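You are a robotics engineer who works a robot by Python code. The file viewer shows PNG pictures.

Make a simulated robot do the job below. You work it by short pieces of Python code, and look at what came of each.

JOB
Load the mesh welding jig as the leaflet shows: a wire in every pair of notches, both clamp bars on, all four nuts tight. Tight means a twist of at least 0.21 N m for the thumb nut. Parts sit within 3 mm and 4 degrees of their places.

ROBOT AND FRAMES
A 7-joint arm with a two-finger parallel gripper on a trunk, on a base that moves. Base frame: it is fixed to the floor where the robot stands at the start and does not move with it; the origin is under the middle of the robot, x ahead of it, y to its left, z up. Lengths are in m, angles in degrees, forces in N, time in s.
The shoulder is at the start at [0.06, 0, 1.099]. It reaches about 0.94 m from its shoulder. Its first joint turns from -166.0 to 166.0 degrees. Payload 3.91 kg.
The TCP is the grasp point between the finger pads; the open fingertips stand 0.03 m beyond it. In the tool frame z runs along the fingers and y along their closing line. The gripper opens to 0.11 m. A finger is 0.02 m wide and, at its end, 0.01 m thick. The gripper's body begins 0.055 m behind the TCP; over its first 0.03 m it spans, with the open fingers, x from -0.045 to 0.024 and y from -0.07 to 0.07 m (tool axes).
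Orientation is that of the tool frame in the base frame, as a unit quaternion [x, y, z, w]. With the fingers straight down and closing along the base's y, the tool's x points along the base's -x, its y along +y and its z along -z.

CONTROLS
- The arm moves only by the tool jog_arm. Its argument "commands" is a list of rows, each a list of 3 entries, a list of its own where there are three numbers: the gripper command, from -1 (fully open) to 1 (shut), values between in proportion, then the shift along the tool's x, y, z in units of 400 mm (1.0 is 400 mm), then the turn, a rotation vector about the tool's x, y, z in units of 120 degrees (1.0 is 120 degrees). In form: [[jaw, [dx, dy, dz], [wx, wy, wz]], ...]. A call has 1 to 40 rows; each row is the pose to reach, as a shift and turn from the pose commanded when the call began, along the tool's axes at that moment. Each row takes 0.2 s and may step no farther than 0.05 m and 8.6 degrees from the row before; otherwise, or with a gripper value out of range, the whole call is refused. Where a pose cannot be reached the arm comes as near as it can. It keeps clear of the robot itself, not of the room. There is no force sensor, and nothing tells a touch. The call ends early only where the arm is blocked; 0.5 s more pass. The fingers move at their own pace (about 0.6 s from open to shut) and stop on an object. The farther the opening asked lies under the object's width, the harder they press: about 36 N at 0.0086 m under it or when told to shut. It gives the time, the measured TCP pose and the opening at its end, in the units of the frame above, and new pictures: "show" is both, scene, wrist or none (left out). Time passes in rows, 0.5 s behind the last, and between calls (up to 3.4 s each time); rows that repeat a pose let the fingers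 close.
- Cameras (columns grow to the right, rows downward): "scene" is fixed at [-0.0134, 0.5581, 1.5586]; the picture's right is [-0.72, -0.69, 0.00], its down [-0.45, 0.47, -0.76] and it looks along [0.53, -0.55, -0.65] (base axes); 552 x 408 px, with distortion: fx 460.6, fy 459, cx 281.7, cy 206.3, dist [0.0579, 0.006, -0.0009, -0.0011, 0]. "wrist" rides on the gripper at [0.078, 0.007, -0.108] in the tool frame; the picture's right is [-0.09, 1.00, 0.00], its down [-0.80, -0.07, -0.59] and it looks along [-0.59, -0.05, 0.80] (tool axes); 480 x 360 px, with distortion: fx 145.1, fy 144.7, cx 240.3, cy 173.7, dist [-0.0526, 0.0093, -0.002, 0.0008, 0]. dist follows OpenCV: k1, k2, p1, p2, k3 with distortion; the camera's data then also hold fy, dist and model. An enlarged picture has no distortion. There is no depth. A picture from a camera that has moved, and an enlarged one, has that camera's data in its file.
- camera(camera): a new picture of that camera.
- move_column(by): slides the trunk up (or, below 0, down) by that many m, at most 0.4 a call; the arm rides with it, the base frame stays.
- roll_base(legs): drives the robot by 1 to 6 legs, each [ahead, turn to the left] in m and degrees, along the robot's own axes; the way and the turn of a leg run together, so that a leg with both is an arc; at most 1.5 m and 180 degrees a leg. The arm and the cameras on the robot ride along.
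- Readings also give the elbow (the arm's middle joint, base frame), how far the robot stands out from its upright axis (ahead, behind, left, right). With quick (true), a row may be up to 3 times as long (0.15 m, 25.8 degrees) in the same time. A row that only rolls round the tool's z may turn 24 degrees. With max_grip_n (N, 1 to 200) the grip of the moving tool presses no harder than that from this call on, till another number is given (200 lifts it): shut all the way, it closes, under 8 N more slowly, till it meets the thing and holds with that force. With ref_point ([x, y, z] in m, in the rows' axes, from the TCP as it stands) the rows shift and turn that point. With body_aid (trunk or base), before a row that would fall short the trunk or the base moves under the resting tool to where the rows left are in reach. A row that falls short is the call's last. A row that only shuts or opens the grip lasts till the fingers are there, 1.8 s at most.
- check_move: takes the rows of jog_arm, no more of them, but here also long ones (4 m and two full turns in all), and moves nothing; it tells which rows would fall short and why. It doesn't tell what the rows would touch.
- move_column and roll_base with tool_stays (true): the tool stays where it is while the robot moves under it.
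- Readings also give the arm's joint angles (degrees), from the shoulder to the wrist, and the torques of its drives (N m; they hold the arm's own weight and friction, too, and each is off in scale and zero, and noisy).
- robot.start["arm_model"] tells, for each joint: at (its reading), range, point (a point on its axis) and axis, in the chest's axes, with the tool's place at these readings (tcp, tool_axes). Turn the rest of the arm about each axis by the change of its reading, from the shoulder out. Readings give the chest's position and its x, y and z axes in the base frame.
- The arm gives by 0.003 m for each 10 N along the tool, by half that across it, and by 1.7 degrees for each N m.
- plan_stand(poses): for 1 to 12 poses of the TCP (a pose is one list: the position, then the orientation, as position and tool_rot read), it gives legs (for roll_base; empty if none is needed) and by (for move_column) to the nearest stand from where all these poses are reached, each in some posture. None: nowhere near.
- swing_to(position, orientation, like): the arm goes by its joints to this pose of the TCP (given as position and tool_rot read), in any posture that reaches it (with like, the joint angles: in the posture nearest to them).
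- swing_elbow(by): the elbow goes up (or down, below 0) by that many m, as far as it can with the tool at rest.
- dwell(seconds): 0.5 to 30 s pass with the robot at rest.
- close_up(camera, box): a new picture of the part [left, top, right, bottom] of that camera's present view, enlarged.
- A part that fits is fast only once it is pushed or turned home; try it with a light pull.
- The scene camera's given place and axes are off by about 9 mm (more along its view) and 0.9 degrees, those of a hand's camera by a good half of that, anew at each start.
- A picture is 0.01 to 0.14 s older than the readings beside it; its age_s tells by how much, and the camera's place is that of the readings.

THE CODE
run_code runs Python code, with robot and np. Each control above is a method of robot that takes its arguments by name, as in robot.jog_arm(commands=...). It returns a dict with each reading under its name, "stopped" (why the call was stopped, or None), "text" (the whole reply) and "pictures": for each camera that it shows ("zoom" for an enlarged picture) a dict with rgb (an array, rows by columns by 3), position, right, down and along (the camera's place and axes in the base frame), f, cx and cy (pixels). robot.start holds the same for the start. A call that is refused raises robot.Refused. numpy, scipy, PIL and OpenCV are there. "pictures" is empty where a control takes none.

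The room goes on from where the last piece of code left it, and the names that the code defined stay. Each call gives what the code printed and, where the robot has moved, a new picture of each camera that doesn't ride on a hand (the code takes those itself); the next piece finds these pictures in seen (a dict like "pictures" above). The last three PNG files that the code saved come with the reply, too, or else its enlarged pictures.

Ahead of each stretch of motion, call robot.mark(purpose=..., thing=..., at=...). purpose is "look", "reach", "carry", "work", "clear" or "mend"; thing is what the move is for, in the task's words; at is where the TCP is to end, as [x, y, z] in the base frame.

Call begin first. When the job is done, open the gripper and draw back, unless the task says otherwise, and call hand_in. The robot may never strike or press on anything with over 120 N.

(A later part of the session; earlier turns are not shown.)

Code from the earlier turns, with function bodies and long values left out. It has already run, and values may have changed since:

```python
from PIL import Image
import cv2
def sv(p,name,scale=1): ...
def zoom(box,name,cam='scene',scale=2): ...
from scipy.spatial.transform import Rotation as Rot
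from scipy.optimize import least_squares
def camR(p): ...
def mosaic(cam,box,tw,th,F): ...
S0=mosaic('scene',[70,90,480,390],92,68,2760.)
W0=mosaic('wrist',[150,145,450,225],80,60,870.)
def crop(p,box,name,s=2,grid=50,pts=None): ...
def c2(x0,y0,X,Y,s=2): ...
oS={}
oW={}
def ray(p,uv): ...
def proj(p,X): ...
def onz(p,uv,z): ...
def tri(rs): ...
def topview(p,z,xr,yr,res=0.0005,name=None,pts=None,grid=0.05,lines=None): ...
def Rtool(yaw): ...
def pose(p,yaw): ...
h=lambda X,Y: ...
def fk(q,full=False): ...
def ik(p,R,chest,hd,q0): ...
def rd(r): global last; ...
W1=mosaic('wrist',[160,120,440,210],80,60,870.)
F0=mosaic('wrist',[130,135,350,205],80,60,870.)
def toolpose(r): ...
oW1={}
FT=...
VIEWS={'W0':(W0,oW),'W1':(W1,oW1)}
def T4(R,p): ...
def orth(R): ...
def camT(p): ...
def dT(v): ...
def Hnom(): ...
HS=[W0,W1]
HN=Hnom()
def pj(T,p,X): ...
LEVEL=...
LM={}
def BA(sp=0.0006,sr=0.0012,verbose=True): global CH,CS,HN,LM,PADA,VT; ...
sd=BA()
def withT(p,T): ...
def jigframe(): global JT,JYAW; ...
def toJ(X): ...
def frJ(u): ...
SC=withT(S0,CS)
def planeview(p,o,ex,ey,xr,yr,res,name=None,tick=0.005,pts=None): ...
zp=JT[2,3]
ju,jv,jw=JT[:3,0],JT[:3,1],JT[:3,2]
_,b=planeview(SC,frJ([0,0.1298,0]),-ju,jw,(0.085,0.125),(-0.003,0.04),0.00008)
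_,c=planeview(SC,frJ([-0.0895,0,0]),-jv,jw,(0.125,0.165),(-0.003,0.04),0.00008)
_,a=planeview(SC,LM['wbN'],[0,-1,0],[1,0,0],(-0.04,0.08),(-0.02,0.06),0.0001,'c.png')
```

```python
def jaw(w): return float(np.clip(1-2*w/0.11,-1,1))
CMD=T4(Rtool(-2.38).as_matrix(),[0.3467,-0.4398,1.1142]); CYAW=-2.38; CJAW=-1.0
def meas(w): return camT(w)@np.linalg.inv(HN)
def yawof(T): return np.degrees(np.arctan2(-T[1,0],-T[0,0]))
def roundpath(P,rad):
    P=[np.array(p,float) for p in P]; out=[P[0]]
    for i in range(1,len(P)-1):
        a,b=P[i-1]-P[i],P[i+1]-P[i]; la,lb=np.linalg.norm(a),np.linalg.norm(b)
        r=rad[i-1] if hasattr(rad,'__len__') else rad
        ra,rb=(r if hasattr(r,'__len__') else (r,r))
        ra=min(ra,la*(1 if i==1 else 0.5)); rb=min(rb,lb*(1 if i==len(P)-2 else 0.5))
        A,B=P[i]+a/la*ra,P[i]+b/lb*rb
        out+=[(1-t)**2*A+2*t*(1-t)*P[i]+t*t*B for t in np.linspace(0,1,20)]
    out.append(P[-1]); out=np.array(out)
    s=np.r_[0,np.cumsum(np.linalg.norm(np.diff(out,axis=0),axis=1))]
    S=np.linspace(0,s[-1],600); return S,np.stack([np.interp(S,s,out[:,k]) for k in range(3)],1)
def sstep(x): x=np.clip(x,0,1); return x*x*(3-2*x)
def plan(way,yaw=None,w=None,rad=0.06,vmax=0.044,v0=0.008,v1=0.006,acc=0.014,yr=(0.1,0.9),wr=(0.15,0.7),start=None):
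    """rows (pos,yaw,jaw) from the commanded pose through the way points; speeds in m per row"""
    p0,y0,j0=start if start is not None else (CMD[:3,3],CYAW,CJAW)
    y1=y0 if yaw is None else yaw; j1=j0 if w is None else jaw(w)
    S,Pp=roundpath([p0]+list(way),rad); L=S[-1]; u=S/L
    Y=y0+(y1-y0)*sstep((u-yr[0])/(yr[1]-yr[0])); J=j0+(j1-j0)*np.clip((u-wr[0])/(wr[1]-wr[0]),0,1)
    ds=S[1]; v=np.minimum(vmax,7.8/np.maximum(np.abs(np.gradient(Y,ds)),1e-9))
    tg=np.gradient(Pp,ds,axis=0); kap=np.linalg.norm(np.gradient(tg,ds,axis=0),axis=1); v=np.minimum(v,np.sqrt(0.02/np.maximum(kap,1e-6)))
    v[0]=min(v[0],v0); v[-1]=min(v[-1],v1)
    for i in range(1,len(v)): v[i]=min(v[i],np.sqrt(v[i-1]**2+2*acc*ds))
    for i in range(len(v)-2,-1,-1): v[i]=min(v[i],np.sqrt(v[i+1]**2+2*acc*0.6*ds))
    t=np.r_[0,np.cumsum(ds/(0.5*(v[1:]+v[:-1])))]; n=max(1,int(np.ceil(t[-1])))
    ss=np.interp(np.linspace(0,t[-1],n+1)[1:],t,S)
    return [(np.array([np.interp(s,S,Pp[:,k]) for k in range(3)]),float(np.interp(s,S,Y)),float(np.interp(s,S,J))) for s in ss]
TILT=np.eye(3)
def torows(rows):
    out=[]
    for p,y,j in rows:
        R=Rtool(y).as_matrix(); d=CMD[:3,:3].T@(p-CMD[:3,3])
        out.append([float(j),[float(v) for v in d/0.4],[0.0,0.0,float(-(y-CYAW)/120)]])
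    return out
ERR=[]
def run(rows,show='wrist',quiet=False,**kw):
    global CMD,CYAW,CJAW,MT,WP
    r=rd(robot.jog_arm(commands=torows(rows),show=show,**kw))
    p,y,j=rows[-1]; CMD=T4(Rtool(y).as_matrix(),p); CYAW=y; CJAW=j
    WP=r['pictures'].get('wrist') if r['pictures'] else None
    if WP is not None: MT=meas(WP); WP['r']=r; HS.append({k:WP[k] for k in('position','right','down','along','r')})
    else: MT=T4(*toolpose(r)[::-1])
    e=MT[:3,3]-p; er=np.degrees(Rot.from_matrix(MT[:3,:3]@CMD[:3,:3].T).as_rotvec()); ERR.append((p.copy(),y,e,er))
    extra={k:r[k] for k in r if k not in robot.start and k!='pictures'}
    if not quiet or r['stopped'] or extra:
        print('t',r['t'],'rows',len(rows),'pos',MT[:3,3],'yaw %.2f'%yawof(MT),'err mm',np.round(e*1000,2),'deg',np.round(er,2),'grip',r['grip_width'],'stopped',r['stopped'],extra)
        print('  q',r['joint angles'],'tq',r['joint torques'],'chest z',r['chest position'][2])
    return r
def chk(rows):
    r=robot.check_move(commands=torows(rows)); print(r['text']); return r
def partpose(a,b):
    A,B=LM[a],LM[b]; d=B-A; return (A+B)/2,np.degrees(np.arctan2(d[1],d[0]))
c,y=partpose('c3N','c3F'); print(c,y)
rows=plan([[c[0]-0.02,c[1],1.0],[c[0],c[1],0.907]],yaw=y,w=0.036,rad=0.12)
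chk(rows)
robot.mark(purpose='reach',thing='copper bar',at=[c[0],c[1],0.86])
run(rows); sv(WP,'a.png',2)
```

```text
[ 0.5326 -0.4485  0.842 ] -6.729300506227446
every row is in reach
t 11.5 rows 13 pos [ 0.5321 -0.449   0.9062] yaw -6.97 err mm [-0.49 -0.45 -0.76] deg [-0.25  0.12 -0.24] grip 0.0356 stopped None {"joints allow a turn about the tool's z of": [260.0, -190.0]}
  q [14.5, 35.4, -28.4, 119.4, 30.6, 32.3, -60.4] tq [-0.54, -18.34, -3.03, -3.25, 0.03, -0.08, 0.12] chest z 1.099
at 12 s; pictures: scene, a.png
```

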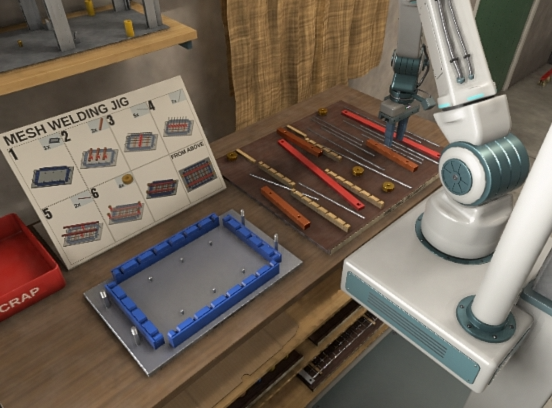

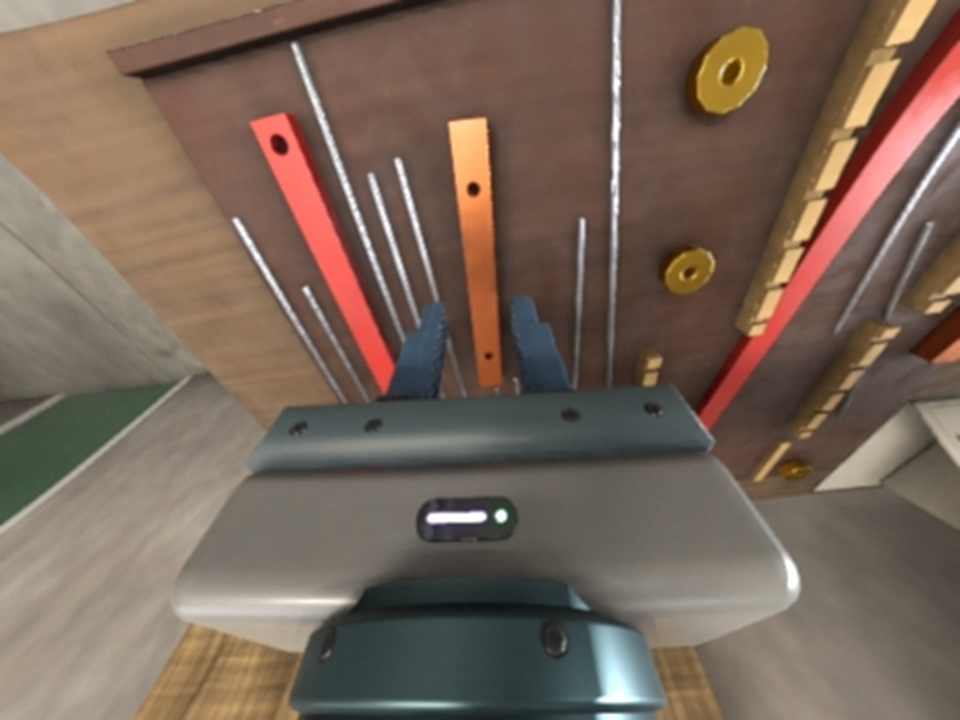

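```python
from scipy.ndimage import map_coordinates, gaussian_filter
def wmos(box=(100,15,420,200),k=4):
    W=mosaic('wrist',list(box),480//k,360//k,145.*k); W['r']=last; return W
def cal(W,T=None):
    """wrist picture with the calibrated camera pose"""
    return withT(W,(meas(W) if T is None else T)@CH)
def circ(r,n=48):
    a=np.linspace(0,2*np.pi,n,endpoint=False); N=np.stack([np.cos(a),np.sin(a)],1); return N*r,N
def rect(a,b,yaw,m=0.0008):
    P=[];N=[]
    for s in(-1,1):
        for t in np.arange(-b+m,b-m,0.0005): P.append((s*a,t));N.append((s,0))
        for t in np.arange(-a+m,a-m,0.0005): P.append((t,s*b));N.append((0,s))
    R=Rot.from_euler('z',yaw,degrees=True).as_matrix()[:2,:2]; return np.array(P)@R.T,np.array(N)@R.T
def fitshape(p,X,shape,search=0.003,res=0.0001,sig=2.0):
    P,N=shape; hw=np.abs(P).max()+search+0.002
    g=np.arange(-hw,hw+res/2,res); n=len(g)
    Pp=np.asarray(X)+g[:,None,None]*np.array([1.,0,0])+g[None,:,None]*np.array([0,1.,0])
    uv=proj(p,Pp).astype(np.float32); a=cv2.remap(p['rgb'],uv[...,0],uv[...,1],cv2.INTER_CUBIC)
    f=np.sqrt(a.astype(np.float32)+4)
    gx=gaussian_filter(f,(sig,sig,0),order=(1,0,0)); gy=gaussian_filter(f,(sig,sig,0),order=(0,1,0))
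    k=int(search/res); sc=np.zeros((2*k+1,2*k+1))
    for q,nn in zip(P,N):
        i,j=(q+hw)/res; i0,j0=int(np.floor(i)),int(np.floor(j)); fi,fj=i-i0,j-j0
        G=gx[i0-k:i0+k+2,j0-k:j0+k+2]*nn[0]+gy[i0-k:i0+k+2,j0-k:j0+k+2]*nn[1]
        G=np.sqrt(np.linalg.norm(G,axis=2))
        sc+=G[:-1,:-1]*(1-fi)*(1-fj)+G[1:,:-1]*fi*(1-fj)+G[:-1,1:]*(1-fi)*fj+G[1:,1:]*fi*fj
    i,j=np.unravel_index(np.argmax(sc),sc.shape); off=np.array([i-k,j-k])*res
    vis=a.copy()
    for q in P[::2]:
        ii,jj=(q+off+hw)/res; cv2.circle(vis,(int(round(jj)),int(round(ii))),1,(0,255,0),-1)
    return np.asarray(X)+np.r_[off,0],off,vis[::-1,::-1].copy(),sc.max()/len(P)
def sheet(ims,labels,name,size=170,cols=8):
    t=[]
    for im,l in zip(ims,labels):
        a=cv2.resize(im,(size,size),interpolation=cv2.INTER_AREA); cv2.putText(a,l,(2,12),0,0.4,(255,255,0),1); t.append(a)
    cols=min(cols,len(t))
    while len(t)%cols: t.append(np.zeros((size,size,3),np.uint8))
    Image.fromarray(np.vstack([np.hstack(t[i:i+cols]) for i in range(0,len(t),cols)])).save(name)
SH={}
for n in LM:
    if n[:2] in('c1','c2','c3'): SH[n]=circ(0.0036)
    if n[:2] in('r1','r2'): SH[n]=circ(0.005)
    if n[:3]=='nut': SH[n]=circ(0.0152,96)
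    if n[0]=='k': SH[n]=rect(0.005,0.005,-2.7)
    if n[0]=='s': SH[n]=circ(0.003)
    if n[0]=='p': SH[n]=circ(0.002,32)
def detect(p,names,name=None,**kw):
    o={};ims=[];ls=[]
    for n in names:
        X,off,vis,sc=fitshape(p,LM[n],SH[n],**kw); o[n]=proj(p,X); ims.append(vis); ls.append('%s %.1f %.1f'%(n,off[0]*1000,off[1]*1000))
    if name: sheet(ims,ls,name)
    return o
W2=wmos()
o2=detect(cal(W2),['c3N','c3F','r2N','nut1','nut2','kDn','kCf','nut3'],'a.png')
oo=detect(SC,[n for n in SH],'b.png',search=0.0015)
```

```text
at 12 s; pictures: a.png, b.png
```

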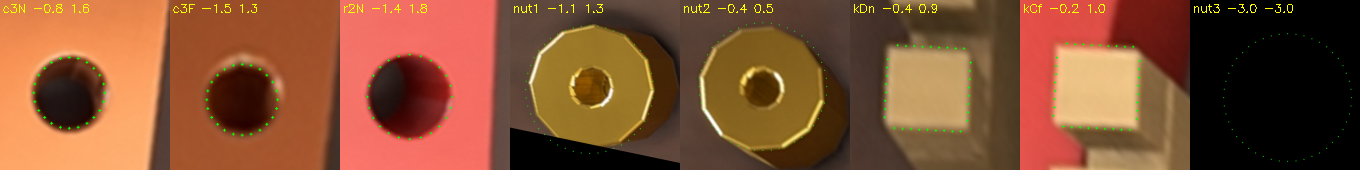

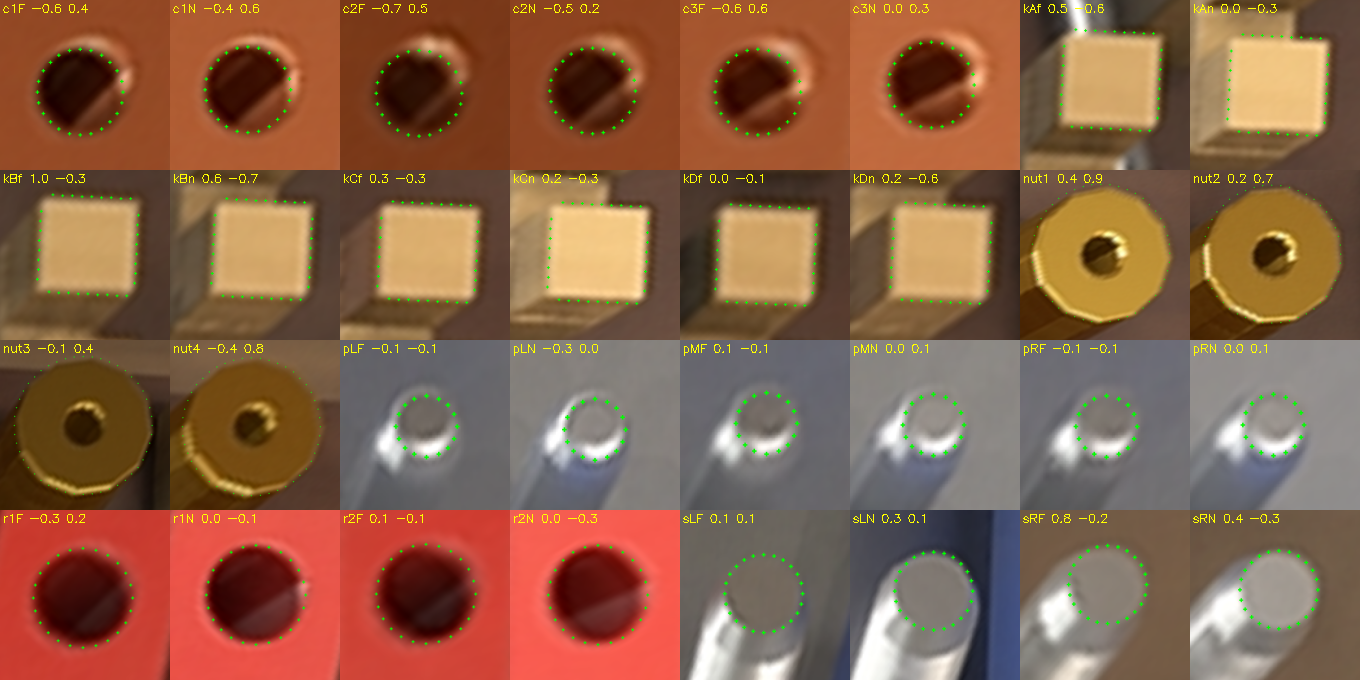

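```python
def gon(af,ang,n=12):
    P=[];N=[]; hl=af*np.tan(np.pi/n)
    for k in range(n):
        a=np.radians(ang)+2*np.pi*k/n; nn=np.array([np.cos(a),np.sin(a)]); tt=np.array([-nn[1],nn[0]])
        for t in np.linspace(-hl*0.85,hl*0.85,7): P.append(nn*af+tt*t);N.append(nn)
    return np.array(P),np.array(N)
NUTANG={}
for n in ('nut1','nut2','nut3','nut4'):
    res=[(fitshape(SC,LM[n],gon(af,a),search=0.001)[3],af,a) for af in(0.0139,0.0142,0.0145) for a in range(0,30,2)]
    b=max(res); print(n,b); NUTANG[n]=b[2]; SH[n]=gon(0.0142,b[2])
p2=cal(W2)
print([(r,round(fitshape(p2,LM['c3N'],circ(r))[3],3)) for r in(0.0034,0.0036,0.0038,0.004,0.0042)])
print([(r,round(fitshape(p2,LM['r2N'],circ(r))[3],3)) for r in(0.0046,0.0048,0.005,0.0052)])
print(max([(round(fitshape(SC,LM['kCn'],rect(a,b,-2.7),search=0.001)[3],3),a,b) for a in(0.0044,0.0046,0.0048,0.005) for b in(0.0044,0.0046,0.0048,0.005)]))
for n in SH:
    if n[:2] in('c1','c2','c3'): SH[n]=circ(0.0038)
    if n[0]=='k': SH[n]=rect(0.0047,0.0048,-2.7)
o2=detect(p2,['c3N','c3F','r2N','nut1','nut2','kDn','kCf'],'a.png')
crop(W2,[W2['cx']-230,W2['cy']-130,W2['cx']+230,W2['cy']+110],'b.png',3,pts=[pj(CH,W2,np.array([a*PADA,b*0.0178,0.03])) for a in(-1,1) for b in(-1,1)])
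print(int(W2['cx']-230),int(W2['cy']-130))
```

```text
nut1 (np.float64(0.7429739423137116), 0.0145, 14)
nut2 (np.float64(0.7422362103749776), 0.0145, 4)
nut3 (np.float64(0.710538756195099), 0.0145, 8)
nut4 (np.float64(0.5851051936144961), 0.0145, 12)
[(0.0034, np.float64(0.998)), (0.0036, np.float64(1.168)), (0.0038, np.float64(1.188)), (0.004, np.float64(1.045)), (0.0042, np.float64(0.767))]
[(0.0046, np.float64(0.976)), (0.0048, np.float64(1.087)), (0.005, np.float64(1.012)), (0.0052, np.float64(0.822))]
(np.float64(0.922), 0.0048, 0.005)
382 550
at 12 s; pictures: a.png, b.png
```

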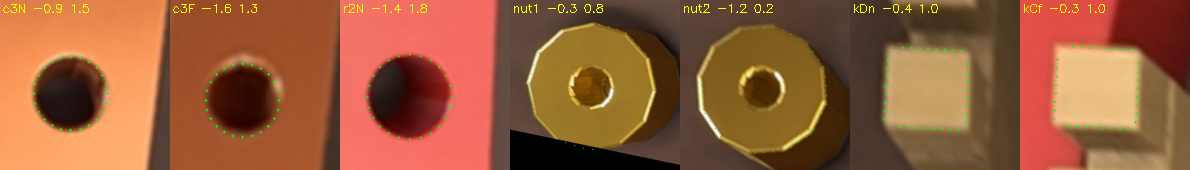

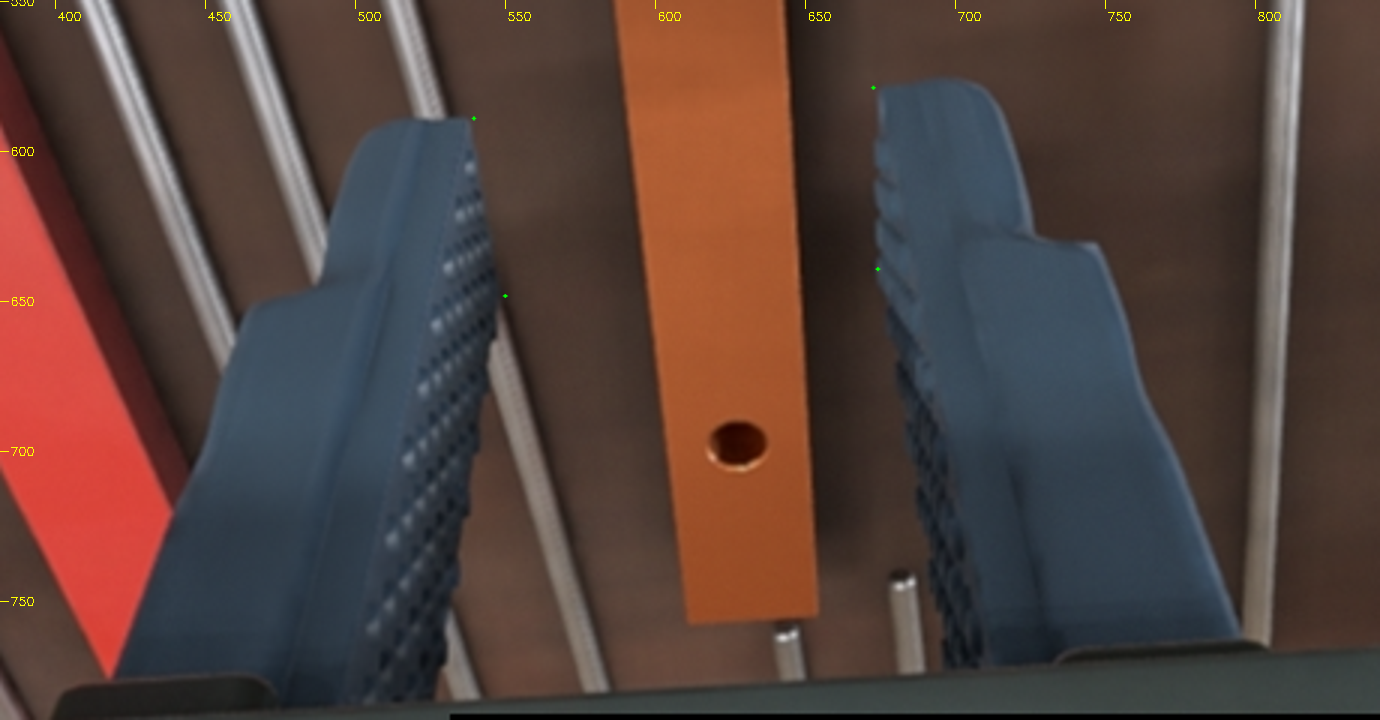

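```python
for n in NUTANG: SH[n]=gon(0.0145,NUTANG[n])
for n in SH:
    if n[0]=='k': SH[n]=rect(0.0048,0.005,-2.7)
    if n[0]=='r': SH[n]=circ(0.0048)
o2=detect(p2,['c3N','c3F','r2N','nut1','nut2','kDn','kCf'])
o2['c3F']=c2(382,550,737,446,3); o2['w5N']=c2(382,550,902,580,3); o2['w6N']=c2(382,550,786,631,3)
VIEWS['W2']=(W2,o2)
FT=[(v,s,uv,0.1099) for v,s,uv,g in FT[:4]]+[(W2,(1,-1),c2(382,550,469,119,3),0.0358),(W2,(-1,-1),c2(382,550,498,298,3),0.0358),(W2,(1,1),c2(382,550,877,89,3),0.0358)]
import inspect
def BA(sp=0.0004,sr=0.0008,verbose=True):
    global CS,CH,LM,HN,PADA,PADB,VT,SC
    HN=Hnom()
    names=sorted(set(oS)|{n for v,o in VIEWS.values() for n in o}); ix={n:i for i,n in enumerate(names)}
    X0=[LM[n] for n in names]
    nv=len(VIEWS); TS=camT(S0); TV=[camT(v)@np.linalg.inv(HN) for v,o in VIEWS.values()]
    iS=[ix[n] for n in oS]; uS=np.array(list(oS.values()))
    iV=[[ix[n] for n in o] for v,o in VIEWS.values()]; uV=[np.array(list(o.values())) for v,o in VIEWS.values()]
    wS=np.array([2.0 if n[0]=='w' else 1.0 for n in oS])[:,None]*0.6; wV=[np.array([2.0 if n[0]=='w' else 1.0 for n in o])[:,None]*0.7 for v,o in VIEWS.values()]
    lv=[[ix[n] for n in g if n in ix] for g in LEVEL]; lv=[g for g in lv if g]; K=14
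    def f(x,parts=False):
        cs,ch,a,b=x[:6],x[6:12],x[12],x[13]; dv=x[K:K+6*nv].reshape(nv,6); X=x[K+6*nv:].reshape(-1,3)
        H=HN@dT(ch); out=[((pj(TS@dT(cs),S0,X[iS])-uS)/wS).ravel()]
        for k,(v,o) in enumerate(VIEWS.values()):
            out.append(((pj(TV[k]@dT(dv[k])@H,v,X[iV[k]])-uV[k])/wV[k]).ravel())
        out.append(np.concatenate([(pj(H,v,np.array([s[0]*a,s[1]*(g/2+b),0.0298]))-uv)/(1.2*v['f']/870) for v,s,uv,g in FT]))
        out.append(np.concatenate([(X[g,2]-X[g,2].mean())/0.0002 for g in lv]))
        out.append(np.r_[cs[:3]/0.008,cs[3:]/0.012,ch[:3]/0.004,ch[3:]/0.007,(dv[:,:3]/sp).ravel(),(dv[:,3:]/sr).ravel()])
        return out if parts else np.concatenate(out)
    x0=np.r_[np.zeros(12),0.009,0,np.zeros(6*nv),np.ravel(X0)]
    s=least_squares(f,x0,x_scale=1e-3,loss='soft_l1',f_scale=2.0); x=s.x
    cov=np.linalg.pinv(s.jac.T@s.jac); sd=np.sqrt(np.diag(cov))
    CS=TS@dT(x[:6]); CH=HN@dT(x[6:12]); PADA,PADB=x[12:14]; LM.update({n:x[K+6*nv:].reshape(-1,3)[i] for n,i in ix.items()})
    VT={k:TV[i]@dT(x[K+6*i:K+6+6*i]) for i,k in enumerate(VIEWS)}; SC=withT(S0,CS); jigframe()
    if verbose:
        print('rms',[round(float(np.sqrt(np.mean(o**2))),2) for o in f(x,True)])
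        print('scene',x[:3]*1000,np.degrees(x[3:6])); print('hand',CH[:3,3]*1000,np.degrees(x[9:12]),'sd',sd[6:9]*1000,np.degrees(sd[9:12]),'a,b',x[12:14])
        for i,k in enumerate(VIEWS): print(k,np.round(x[K+6*i:K+3+6*i]*1000,2),np.round(np.degrees(x[K+3+6*i:K+6+6*i]),2))
        o=f(x,True)
        for k,(nm,oo) in enumerate([('S',oS)]+[(kk,v[1]) for kk,v in VIEWS.items()]):
            e=np.linalg.norm(o[k].reshape(-1,2),axis=1); bad=[(n,round(float(v),1)) for n,v in zip(oo,e) if v>2.8]
            if bad: print(nm,'outliers',bad)
        print('jig',JT[:3,3],'yaw %.2f'%JYAW,'wire z %.4f'%LM['w4N'][2],'copper z %.4f'%LM['c1N'][2])
    return {n:sd[K+6*nv:].reshape(-1,3)[i] for n,i in ix.items()}
sd=BA(); print(partpose('c3N','c3F'),sd['c3N'],sd['pMN']); print(jigframe())
c=partpose('c3N','c3F')[0]
o1=onz(SC,c2(1700,60,680,868),0.826); print(o1)
```

```text
rms [0.82, 0.59, 1.57, 19.31, 0.51, 0.23, 0.61]
scene [  5.6044 -10.7096   0.8425] [-0.0328 -0.3968 -0.7138]
hand [  80.6798    7.3525 -111.2556] [ 0.178   0.2811 -0.207 ] sd [0.2145 0.2483 0.7566] [0.0755 0.0675 0.0738] a,b [0.0096 0.0005]
W0 [-0.2   0.19  0.07] [ 0.03 -0.02  0.05]
W1 [0.36 0.06 0.02] [-0.04 -0.   -0.02]
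W2 [-0.16 -0.23 -0.08] [ 0.01  0.02 -0.05]
S outliers [('w5N', 7.3), ('w6N', 3.6)]
W1 outliers [('w5N', 10.6), ('w6N', 4.7)]
W2 outliers [('w5N', 78.4), ('w6N', 23.6)]
jig [0.5594 0.2123 0.8313] yaw -1.80 wire z 0.8305 copper z 0.8441
(array([ 0.5312, -0.4474,  0.8441]), np.float64(-6.725669013606467)) [0.0006 0.0004 0.0009] [0.0012 0.0012 0.001 ]
{'pLN': array([-56.54,  75.9 ,  10.68]), 'pMN': array([-56.83,  -0.1 ,  10.65]), 'pRN': array([-56.68, -75.98,  10.59]), 'pLF': array([56.82, 75.85, 10.57]), 'pMF': array([56.86, -0.02, 10.45]), 'pRF': array([ 57.04, -75.86,  10.59]), 'sLN': array([-57.16, 170.41,  47.92]), 'sLF': array([ 56.78, 170.3 ,  47.78]), 'sRN': array([ -56.86, -170.07,   47.78]), 'sRF': array([  56.56, -170.43,   47.65]), 'cLN': array([-120.83,  188.73,   -0.01]), 'cLF': array([120.28, 189.  ,  -0.  ]), 'cRN': array([-120.87, -188.73,   -0.09]), 'cRF': array([ 120.76, -188.31,    0.1 ])}
[ 0.4472 -0.4326  0.826 ]
at 12 s; pictures: none, as the robot has not moved
```

```python
o2['w7N']=o2.pop('w6N'); o2['w6N']=o2.pop('w5N')
sd=BA(); print(partpose('c3N','c3F'),sd['c3N'],sd['pMN'])
# bar height from a vertical edge, scene camera
def zof(p,uv,xy):
    o,d=ray(p,uv); s=((np.array(xy)-o[:2])@d[:2])/(d[:2]@d[:2]); return o[2]+s*d[2]
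for nm,top,bot,zt in [('c3',c2(1700,60,691,816),c2(1700,60,680,868),LM['c3N'][2]),('c1',c2(900,340,986,943),c2(900,340,984,999),LM['c1N'][2]),('r1',c2(1480,400,470,621),c2(1480,400,467,653),LM['r1N'][2]),('r2',c2(1700,60,1001,707),c2(1700,60,994,738),LM['r2N'][2]),('kA',c2(1480,400,341,853),c2(1480,400,334,911),LM['kAn'][2]),('kC',c2(1480,400,746,572),c2(1480,400,738,626),LM['kAn'][2])]:
    X=onz(SC,top,zt); print(nm,'top %.4f bottom %.4f'%(zt,zof(SC,bot,X[:2])))
a=onz(SC,c2(900,340,986,943),LM['c1N'][2]);b=onz(SC,c2(900,340,1055,906),LM['c1N'][2]);cc=onz(SC,c2(900,340,460,499),LM['c1N'][2]); print('copper w,l',np.linalg.norm(a-b),np.linalg.norm(a-cc))
# finger profile
for uv in [(877,89),(985,95),(1030,228),(1098,244),(1142,395),(1238,635)]:
    d=CH[:3,:3]@np.r_[(c2(382,550,*uv,3)-[W2['cx'],W2['cy']])/W2['f'],1]; s=(0.009-CH[0,3])/d[0]; X=CH[:3,3]+s*d; print(np.round([(X[1]-0.0179)*1000,X[2]*1000],1))
```

```text
rms [0.33, 0.58, 0.58, 0.3, 0.51, 0.22, 0.62]
scene [  5.2275 -11.9295  -0.4189] [-0.1044 -0.3957 -0.7432]
hand [  80.7045    7.2944 -111.2256] [ 0.1665  0.3005 -0.2   ] sd [0.2143 0.2474 0.7574] [0.0752 0.0675 0.0736] a,b [0.0096 0.0005]
W0 [-0.12  0.19  0.05] [ 0.03 -0.01  0.04]
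W1 [0.34 0.11 0.16] [-0.04  0.01 -0.02]
W2 [-0.23 -0.29 -0.2 ] [ 0.02  0.01 -0.04]
jig [0.5596 0.2128 0.8312] yaw -1.80 wire z 0.8308 copper z 0.8439
(array([ 0.5314, -0.4474,  0.8439]), np.float64(-6.710142486008025)) [0.0006 0.0004 0.0009] [0.0012 0.0012 0.001 ]
c3 top 0.8440 bottom 0.8295
c1 top 0.8439 bottom 0.8291
r1 top 0.8378 bottom 0.8293
r2 top 0.8380 bottom 0.8293
kA top 0.8438 bottom 0.8284
kC top 0.8438 bottom 0.8294
copper w,l 0.017527501834330408 0.17483442885612735
[ 0.5 30.7]
[ 9.8 28. ]
[10.1  5.2]
[14.8  2.2]
[ 14.1 -17.1]
[ 14.7 -40.1]
at 12 s; pictures: none, as the robot has not moved
```

```python
ZB=0.8290
def lasterr(): return ERR[-1][2],ERR[-1][3][2]
def grasp(c,y,ztip,thing,w=0.0,vmax=0.02):
    e,ey=lasterr(); tgt=np.array([c[0],c[1],ztip+0.03])-e
    mid=np.r_[tgt[:2],CMD[2,3]-0.4*(CMD[2,3]-tgt[2])]
    rows=plan([mid,tgt],yaw=y-ey,rad=0.01,vmax=vmax,v1=0.004,yr=(0,0.45))
    rows+=[rows[-1],(rows[-1][0],rows[-1][1],jaw(w))]
    robot.mark(purpose='reach',thing=thing,at=[float(v) for v in tgt]); return run(rows)
def carry(tgt,yaw,thing,zc=0.955,r0=(0.06,0.10),r1=(0.12,0.05),yr=(0.15,0.85),at=None,via=None,**kw):
    p=CMD[:3,3]; way=[[p[0],p[1],zc]]+(via or [])+[[tgt[0],tgt[1],zc],tgt]
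    rows=plan(way,yaw=yaw,rad=[r0]+[0.15]*len(via or [])+[r1],yr=yr,**kw)
    t=robot.check_move(commands=torows(rows))['text']
    if 'every row is in reach' not in t: print(t); raise RuntimeError('reach')
    robot.mark(purpose='carry',thing=thing,at=[float(v) for v in (tgt if at is None else at)]); return run(rows)
c,y=partpose('c3N','c3F')
r=grasp(c,y,ZB+0.003,'copper bar'); G1=MT.copy()
assert 0.013<r['grip_width']<0.02
r=carry(frJ([0,0.076,0.021+0.033]),JYAW+0.2,'copper bar',at=frJ([0,0.076,0.033])); sv(WP,'a.png',2)
```

```text
t 13.2 rows 6 pos [ 0.5329 -0.4474  0.8615] yaw -6.38 err mm [ 1.02 -0.49 -1.24] deg [-0.21  0.14  0.09] grip 0.0176 stopped None {"joints allow a turn about the tool's z of": [260.0, -200.0]}
  q [18.6, 40.3, -23.1, 119.6, 34.3, 26.5, -64.0] tq [-0.33, -19.81, -3.66, -3.1, -0.12, -0.15, 0.05] chest z 1.099
t 18.5 rows 24 pos [0.5625 0.2882 0.8845] yaw -1.60 err mm [ 0.47 -0.62 -0.7 ] deg [-0.11  0.14  0.  ] grip 0.0177 stopped None {"joints allow a turn about the tool's z of": [160.0, -260.0]}
  q [-69.6, 52.0, -23.9, 86.9, 26.1, 46.8, 35.1] tq [-0.41, -28.04, -5.38, -5.47, -0.11, 0.07, 0.03] chest z 1.0986
at 19 s; pictures: scene, a.png
```

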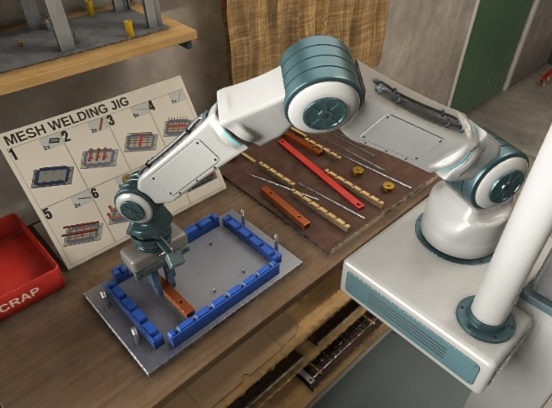

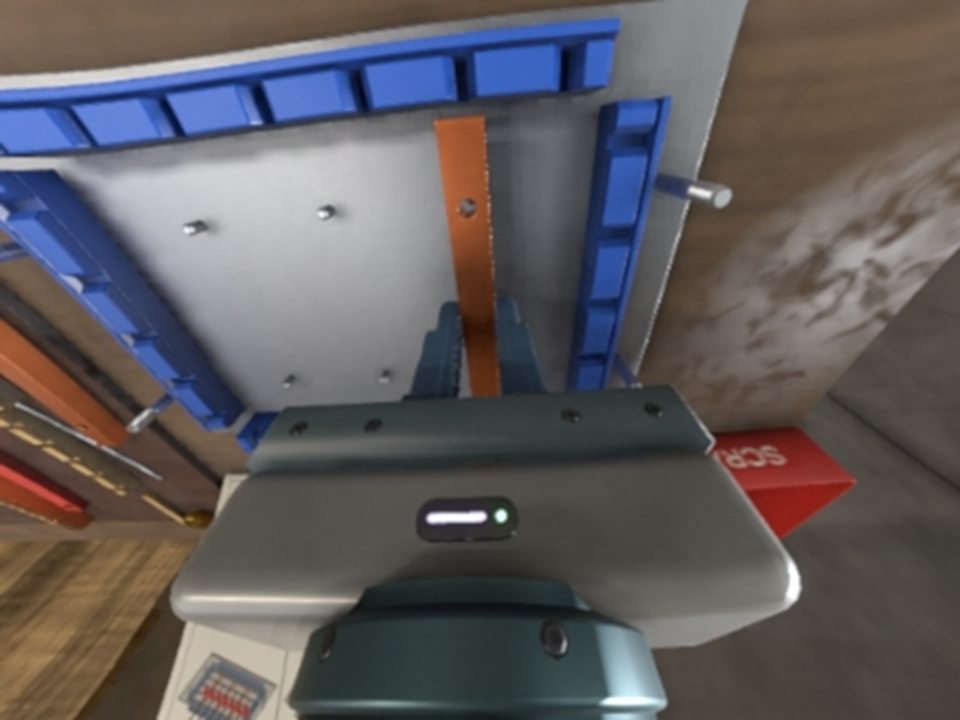

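```python
W3=wmos((60,5,400,205)); p3=cal(W3)
for s,nm in((-1,'N'),(1,'F')):
    for i,v in enumerate((-95,-57,-19,19,57,95)):
        n='t%s%d'%(nm,i); LM[n]=frJ([s*0.1,v/1000,0.029]); SH[n]=rect(0.0054,0.0138,JYAW)
for s,nm in((-1,'R'),(1,'L')):
    for i,u in enumerate((-57,-19,19,57)):
        n='t%s%d'%(nm,i); LM[n]=frJ([u/1000,s*0.1432,0.023]); SH[n]=rect(0.0138,0.0073,JYAW)
TEETH=[n for n in SH if n[0]=='t']
ot=detect(SC,TEETH,'a.png',search=0.0015)
o3=detect(p3,['pMN','pRN','pMF','pRF','sLN','sRF','tN1','tN2','tN3','tN4','tN5','tL0','tL1','tL2','tR1','tR2'],'b.png',search=0.003)
sv(W3,'c.png',0.8)
```

```text
at 19 s; pictures: a.png, b.png, c.png
```

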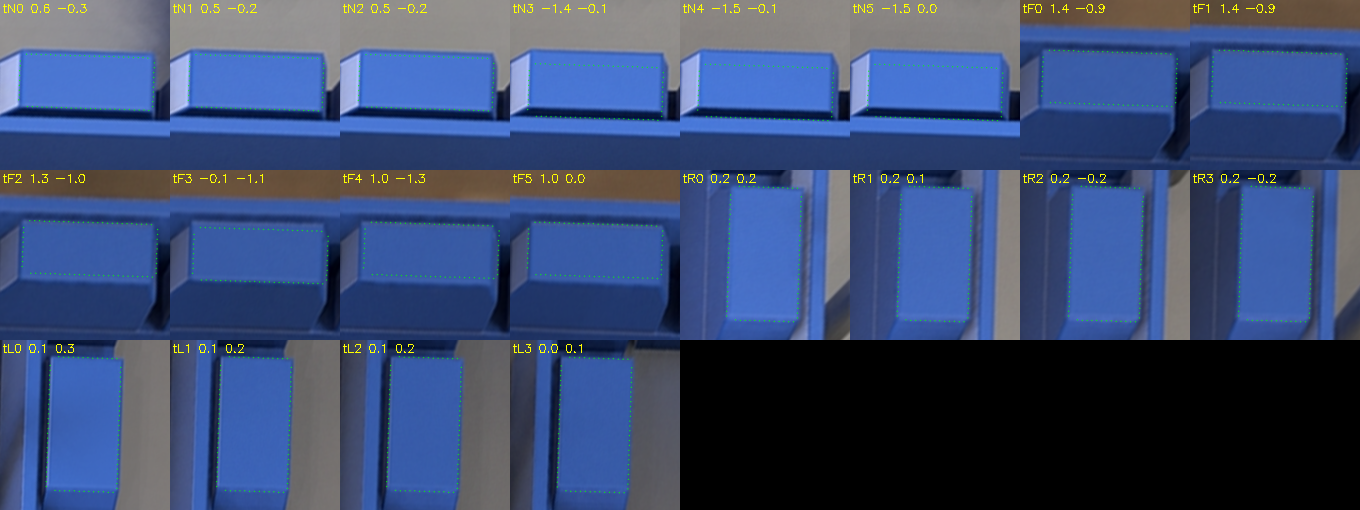

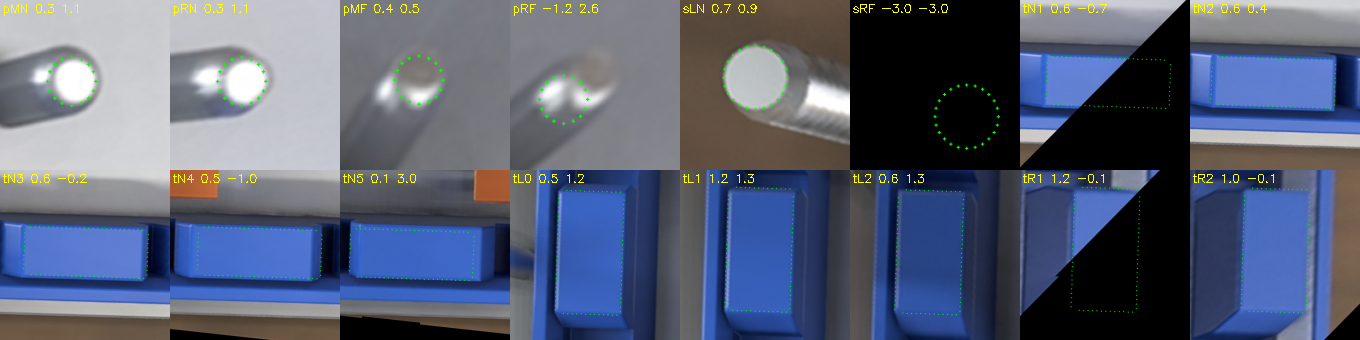

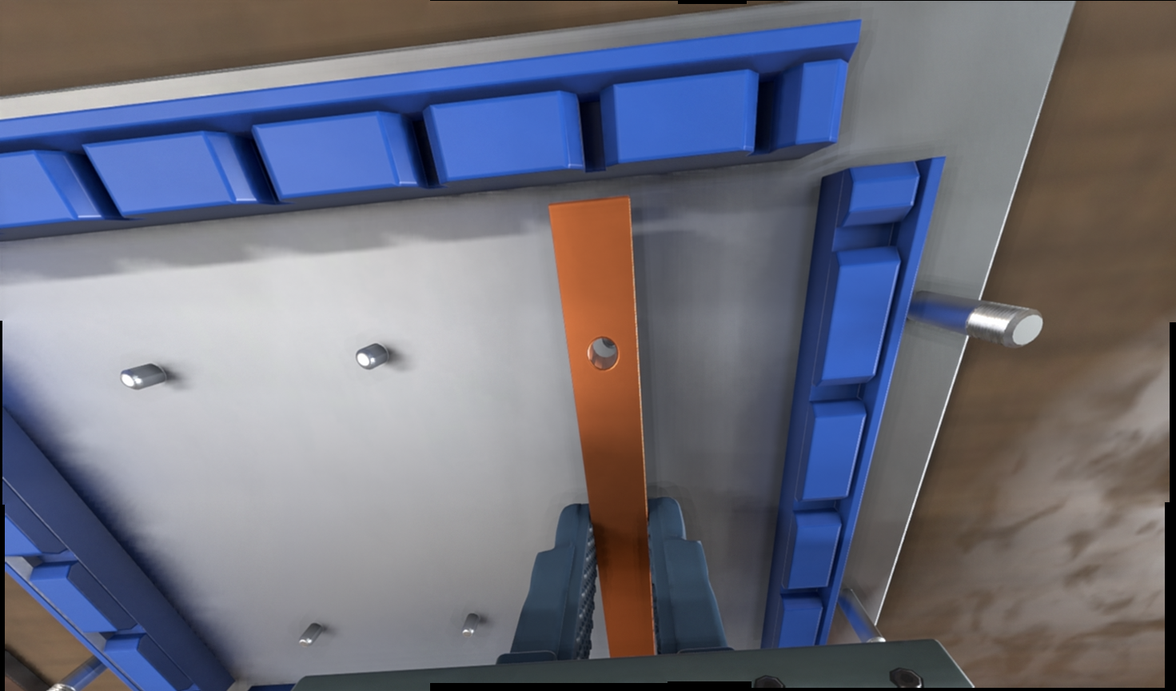

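```python
for n in SH:
    if n[0]=='p': SH[n]=circ(0.0018,32)
for n in ['tL0','tL1','tL2','tL3','tR0','tR1','tR2','tR3','tN0','tN1','tN2']: oS[n]=ot[n]
LEVEL+=[['tL0','tL1','tL2','tL3','tR0','tR1','tR2','tR3'],['tN0','tN1','tN2']]
def pick(p,n,dx,dy): return proj(p,LM[n]+[dx/1000,dy/1000,0])
o3={n:o3[n] for n in ['sLN','tN2','tL0','tL2']}
o3.update(pMN=pick(p3,'pMN',0.3,1.05),pRN=pick(p3,'pRN',0.3,0.9),pMF=pick(p3,'pMF',0.7,0.4),pRF=pick(p3,'pRF',0.9,0.2))
oS['eNL']=c2(60,1150,1090,676); oS['eLN']=c2(60,1150,873,715); o3['eNL']=c2(0,0,861,19,0.8); o3['eLN']=c2(0,0,945,156,0.8)
LM['eNL']=frJ([-0.1105,0.13,0.029]); LM['eLN']=frJ([-0.0895,0.156,0.023])
VIEWS['W3']=(W3,o3); sd=BA(); print(sd['pLN']); print(jigframe())
def toolcam(W): return withT(W,CH)
def heldhole(W,x,z,shape,search=0.004,name=None):
    # tool frame turned so that fitshape sees a level plane
    F=np.diag([-1.,1,-1,1]); p=withT(W,F@CH); X,off,vis,sc=fitshape(p,np.array([-x,0,-z]),shape,search=search)
    if name: sheet([vis],['held'],name,size=300)
    return (F@np.r_[X,1])[:3]
zt=G1[2,3]-LM['c1N'][2]; print('bar top in tool z',zt, 'expected hole',(np.linalg.inv(G1)@np.r_[LM['c3N'],1])[:3])
hN=heldhole(W3,0.057,zt,circ(0.0038),name='a.png'); print(hN)
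T=VT['W3']; print('hole in jig',toJ((T@np.r_[hN,1])[:3])*1000,'tcp',toJ(T[:3,3])*1000,'yaw',yawof(T)-JYAW)
F=np.diag([-1.,1,-1,1]); planeview(withT(W3,F@CH),[0,0,-zt],[1,0,0],[0,1,0],(-0.095,0.06),(-0.015,0.015),0.0001,'b.png',pts=[(x,y) for x in np.arange(-0.09,0.06,0.01) for y in(-0.0088,0.0088)]);
```

```text
rms [0.34, 0.59, 0.59, 0.28, 0.38, 0.52, 0.19, 0.57]
scene [  4.696  -11.9989  -1.6309] [-0.1258 -0.3868 -0.7244]
hand [  80.5932    7.1994 -111.2833] [ 0.1841  0.3117 -0.1802] sd [0.1616 0.2138 0.7576] [0.0601 0.0452 0.0431] a,b [0.0096 0.0005]
W0 [-0.12  0.3  -0.02] [ 0.02 -0.02  0.04]
W1 [0.35 0.1  0.12] [-0.04 -0.   -0.01]
W2 [-0.28 -0.3  -0.15] [ 0.02  0.01 -0.04]
W3 [ 0.03 -0.07  0.08] [ 0.    0.01 -0.02]
jig [0.5599 0.2135 0.8308] yaw -1.84 wire z 0.8303 copper z 0.8435
[0.0006 0.0004 0.0008]
{'pLN': array([-56.66,  76.01,  10.7 ]), 'pMN': array([-57.02,  -0.05,  10.63]), 'pRN': array([-56.84, -76.16,  10.57]), 'pLF': array([56.92, 76.08, 10.58]), 'pMF': array([56.93, -0.04, 10.5 ]), 'pRF': array([ 57.17, -76.03,  10.66]), 'sLN': array([-57.15, 170.75,  48.05]), 'sLF': array([ 56.91, 170.74,  47.9 ]), 'sRN': array([ -56.94, -170.54,   47.89]), 'sRF': array([  56.68, -170.76,   47.74]), 'cLN': array([-121.12,  189.1 ,    0.01]), 'cLF': array([120.45, 189.59,   0.  ]), 'cRN': array([-121.11, -189.29,   -0.08]), 'cRF': array([ 120.93, -188.56,    0.07])}
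bar top in tool z 0.017975340293041153 expected hole [0.0586 0.0003 0.0181]
[0.0572 0.     0.018 ]
hole in jig [-57.3348  74.4165  35.5301] tcp [-0.0976 74.6851 53.3846] yaw 0.23150238485817143
at 19 s; pictures: a.png, b.png
```

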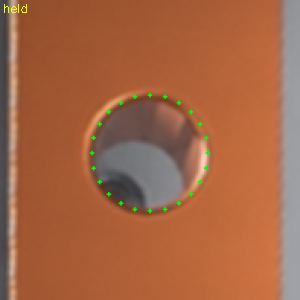

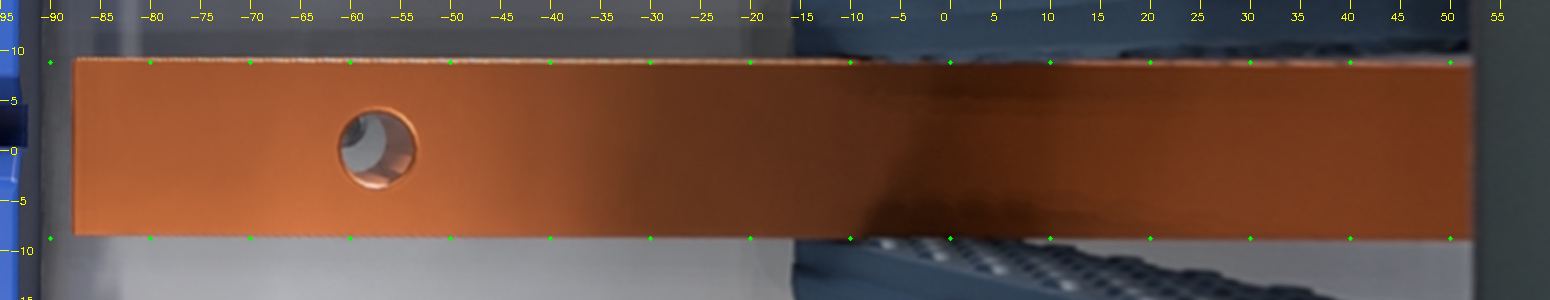

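```python
def lower(d,dyaw,thing,purpose='carry',vmax=0.008,v1=0.003,frac=0.3,hold=1):
    """d: shift in the base frame; the sideways part is done in the first frac of the way down"""
    p=CMD[:3,3]; tgt=p+d; mid=np.r_[tgt[:2],p[2]+frac*d[2]]
    rows=plan([mid,tgt],yaw=CYAW+dyaw,rad=0.003,vmax=vmax,v0=0.005,v1=v1,yr=(0,frac)); rows+=[rows[-1]]*(hold-1)
    robot.mark(purpose=purpose,thing=thing,at=[float(v) for v in tgt]); return run(rows)
r=lower(JT[:3,:3]@np.array([0.00035,0.0014,-0.0212]),-0.07,'copper bar')
print('tcp in jig',toJ(MT[:3,3])*1000)
Zs=zoom([130,250,222,318],'a.png')
```

```text
t 19.5 rows 3 pos [0.5608 0.2891 0.8655] yaw -1.72 err mm [-1.58 -1.09  1.49] deg [-0.15  0.13 -0.05] grip 0.0177 stopped None {"joints allow a turn about the tool's z of": [160.0, -260.0]}
  q [-69.0, 54.0, -23.0, 86.4, 26.6, 45.2, 34.8] tq [-0.64, -24.02, -3.73, -3.29, -0.19, 0.21, 0.1] chest z 1.0988
tcp in jig [-1.5386 75.6093 34.6499]
at 20 s; pictures: scene, a.png
```

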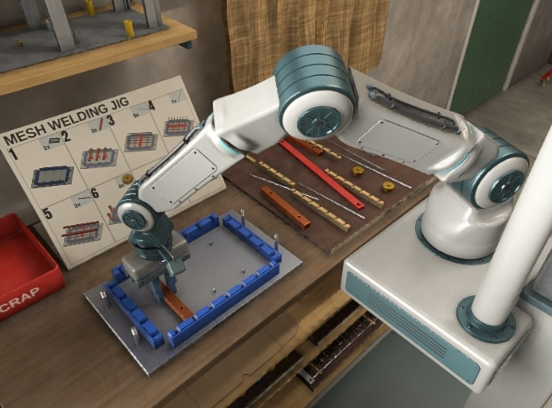

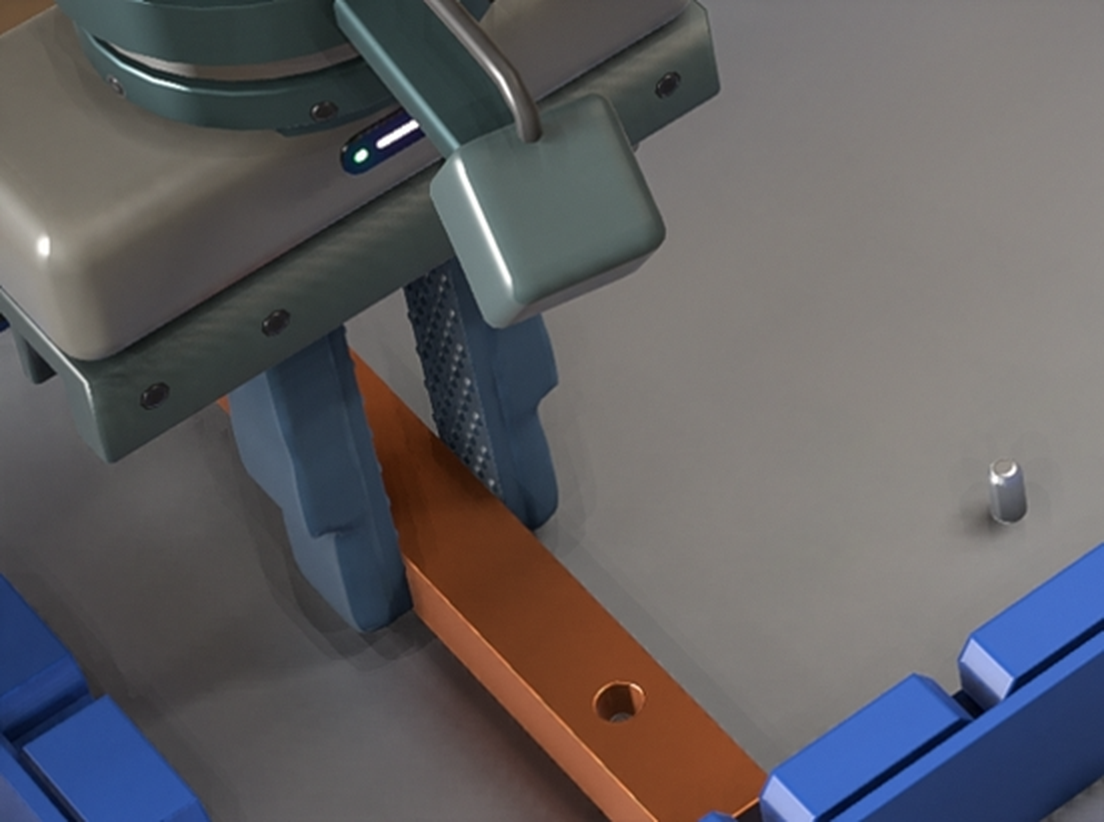

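```python
W4=wmos((60,5,400,205)); p4=cal(W4)
o4=detect(p4,['pMN','pRN','pMF','sLN','tN2','tL0','tL2'],'a.png',search=0.004)
def pnp(W,o,T0=None,sr=0.001,sp=0.002):
    T0=meas(W) if T0 is None else T0
    X=np.array([LM[n] for n in o]); U=np.array(list(o.values()))
    f=lambda v:np.r_[((pj(T0@dT(v)@CH,W,X)-U)/0.7).ravel(),v[:3]/sp,v[3:]/sr]
    s=least_squares(f,np.zeros(6),x_scale=1e-3,loss='soft_l1'); print('pnp res',np.round(np.linalg.norm(s.fun[:-6].reshape(-1,2),axis=1),1)); return T0@dT(s.x)
T=pnp(W4,o4); print('true tcp in jig',toJ(T[:3,3])*1000,'cmd',toJ(CMD[:3,3])*1000,'reading',toJ(MT[:3,3])*1000)
hN=heldhole(W4,0.057,zt,circ(0.0038),name='b.png'); print(hN,toJ((T@np.r_[hN,1])[:3])*1000)
```

```text
pnp res [0.6 1.1 2.4 0.7 0.4 0.8 0.3]
true tcp in jig [ 0.6026 75.7187 34.2207] cmd [ 0.0037 76.7479 33.1562] reading [-1.5386 75.6093 34.6499]
[0.0573 0.0001 0.018 ] [-56.7364  75.541   16.3709]
at 20 s; pictures: a.png, b.png
```

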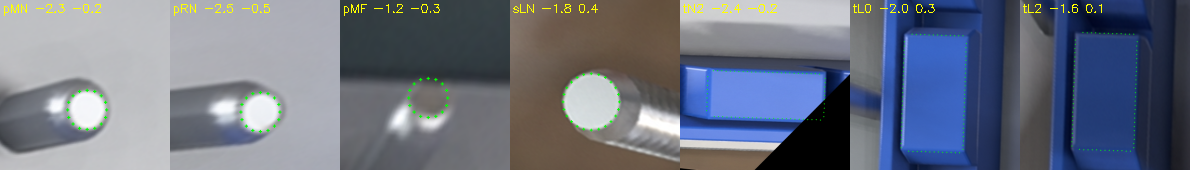

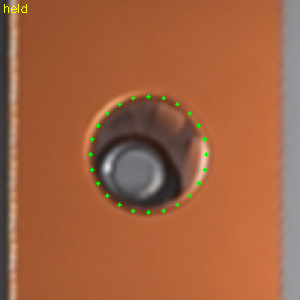

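```python
W4['cmd']=CMD.copy(); W4['load']=-3.0
W3['cmd']=T4(Rtool(ERR[2][1]).as_matrix(),ERR[2][0]); W3['load']=4.2
W2['cmd']=T4(Rtool(ERR[0][1]).as_matrix(),ERR[0][0]); W2['load']=0
W1['cmd']=T4(Rtool(-2.38).as_matrix(),[0.3467,-0.4398,1.1142]); W1['load']=0
o4.pop('pMF'); VIEWS['W4']=(W4,o4)
def wmos(box=(100,15,420,200),k=4,load=0.0):
    W=mosaic('wrist',list(box),480//k,360//k,145.*k); W['r']=last; W['cmd']=CMD.copy(); W['load']=load; return W
def release(w,thing,up=0.04,side=(0,0)):
    p=CMD[:3,3].copy(); rows=[(p,CYAW,jaw(w))]
    tgt=p+[side[0],side[1],up]
    rows+=plan([p+[0,0,up*0.5],tgt],rad=0.01,v0=0.008,v1=0.016,start=(p,CYAW,jaw(w)))
    robot.mark(purpose='clear',thing=thing,at=[float(v) for v in tgt]); return run(rows,quiet=True)
def reach(tgt,yaw,w,thing,zc=0.95,at=None,via=None,r1=(0.12,0.045),**kw):
    p=CMD[:3,3]; way=[[p[0],p[1],max(zc,p[2]+0.005)]]+(via or [])+[[tgt[0],tgt[1],zc],tgt]
    rows=plan(way,yaw=yaw,w=w,rad=[(0.05,0.10)]+[0.15]*len(via or [])+[r1],v0=0.014,**kw)
    t=robot.check_move(commands=torows(rows))['text']
    if 'every row is in reach' not in t: print(t); raise RuntimeError('reach')
    robot.mark(purpose='reach',thing=thing,at=[float(v) for v in (tgt if at is None else at)]); return run(rows)
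_run0=run
def run(rows,show='wrist',quiet=False,**kw):
    global CMD,CYAW,CJAW,MT,WP
    r=rd(robot.jog_arm(commands=torows(rows),show=show,**kw))
    p,y,j=rows[-1]; CMD=T4(Rtool(y).as_matrix(),p); CYAW=y; CJAW=j
    WP=r['pictures'].get('wrist') if r['pictures'] else None
    if WP is not None: MT=meas(WP); WP['r']=r; HS.append({k:WP[k] for k in('position','right','down','along','r')})
    else: MT=T4(*toolpose(r)[::-1])
    e=MT[:3,3]-p; er=np.degrees(Rot.from_matrix(MT[:3,:3]@CMD[:3,:3].T).as_rotvec()); ERR.append((p.copy(),y,e,er))
    extra={k:r[k] for k in r if k not in robot.start and k!='pictures' and not k.startswith('joints allow')}
    if not quiet or r['stopped'] or extra:
        print('t',r['t'],'rows',len(rows),'cmd',p,'yaw %.2f'%y,'err',np.round(e*1000,1),np.round(er,2),'grip',r['grip_width'],r['stopped'] or '',extra or '','q',np.round(r['joint angles']).astype(int),'tq',r['joint torques'])
    if r['stopped']: raise RuntimeError('stopped: '+r['text'])
    return r
release(0.032,'copper bar')
c,y=partpose('c1N','c1F')
reach(np.r_[c[:2],0.905]-[0.0003,-0.0006,0],y,0.036,'copper bar',at=np.r_[c[:2],0.861]); sv(WP,'a.png',2)
W5=wmos((60,15,420,205)); o5=detect(cal(W5),['c1N','c1F','kAn','kAf','kBn','r1N','sRN','sRF','kCf'],'b.png',search=0.004)
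```

```text
t 24.5 rows 16 cmd [ 0.5853 -0.071   0.905 ] yaw -7.80 err [ 0.5 -2.2 -0.9] [ 0.09  0.09 -0.01] grip 0.0357   q [-37  31 -24 127  28  27  -4] tq [-0.13, -17.39, -2.21, -3.46, -0.05, 0.03, 0.08]
at 24 s; pictures: scene, a.png, b.png
```

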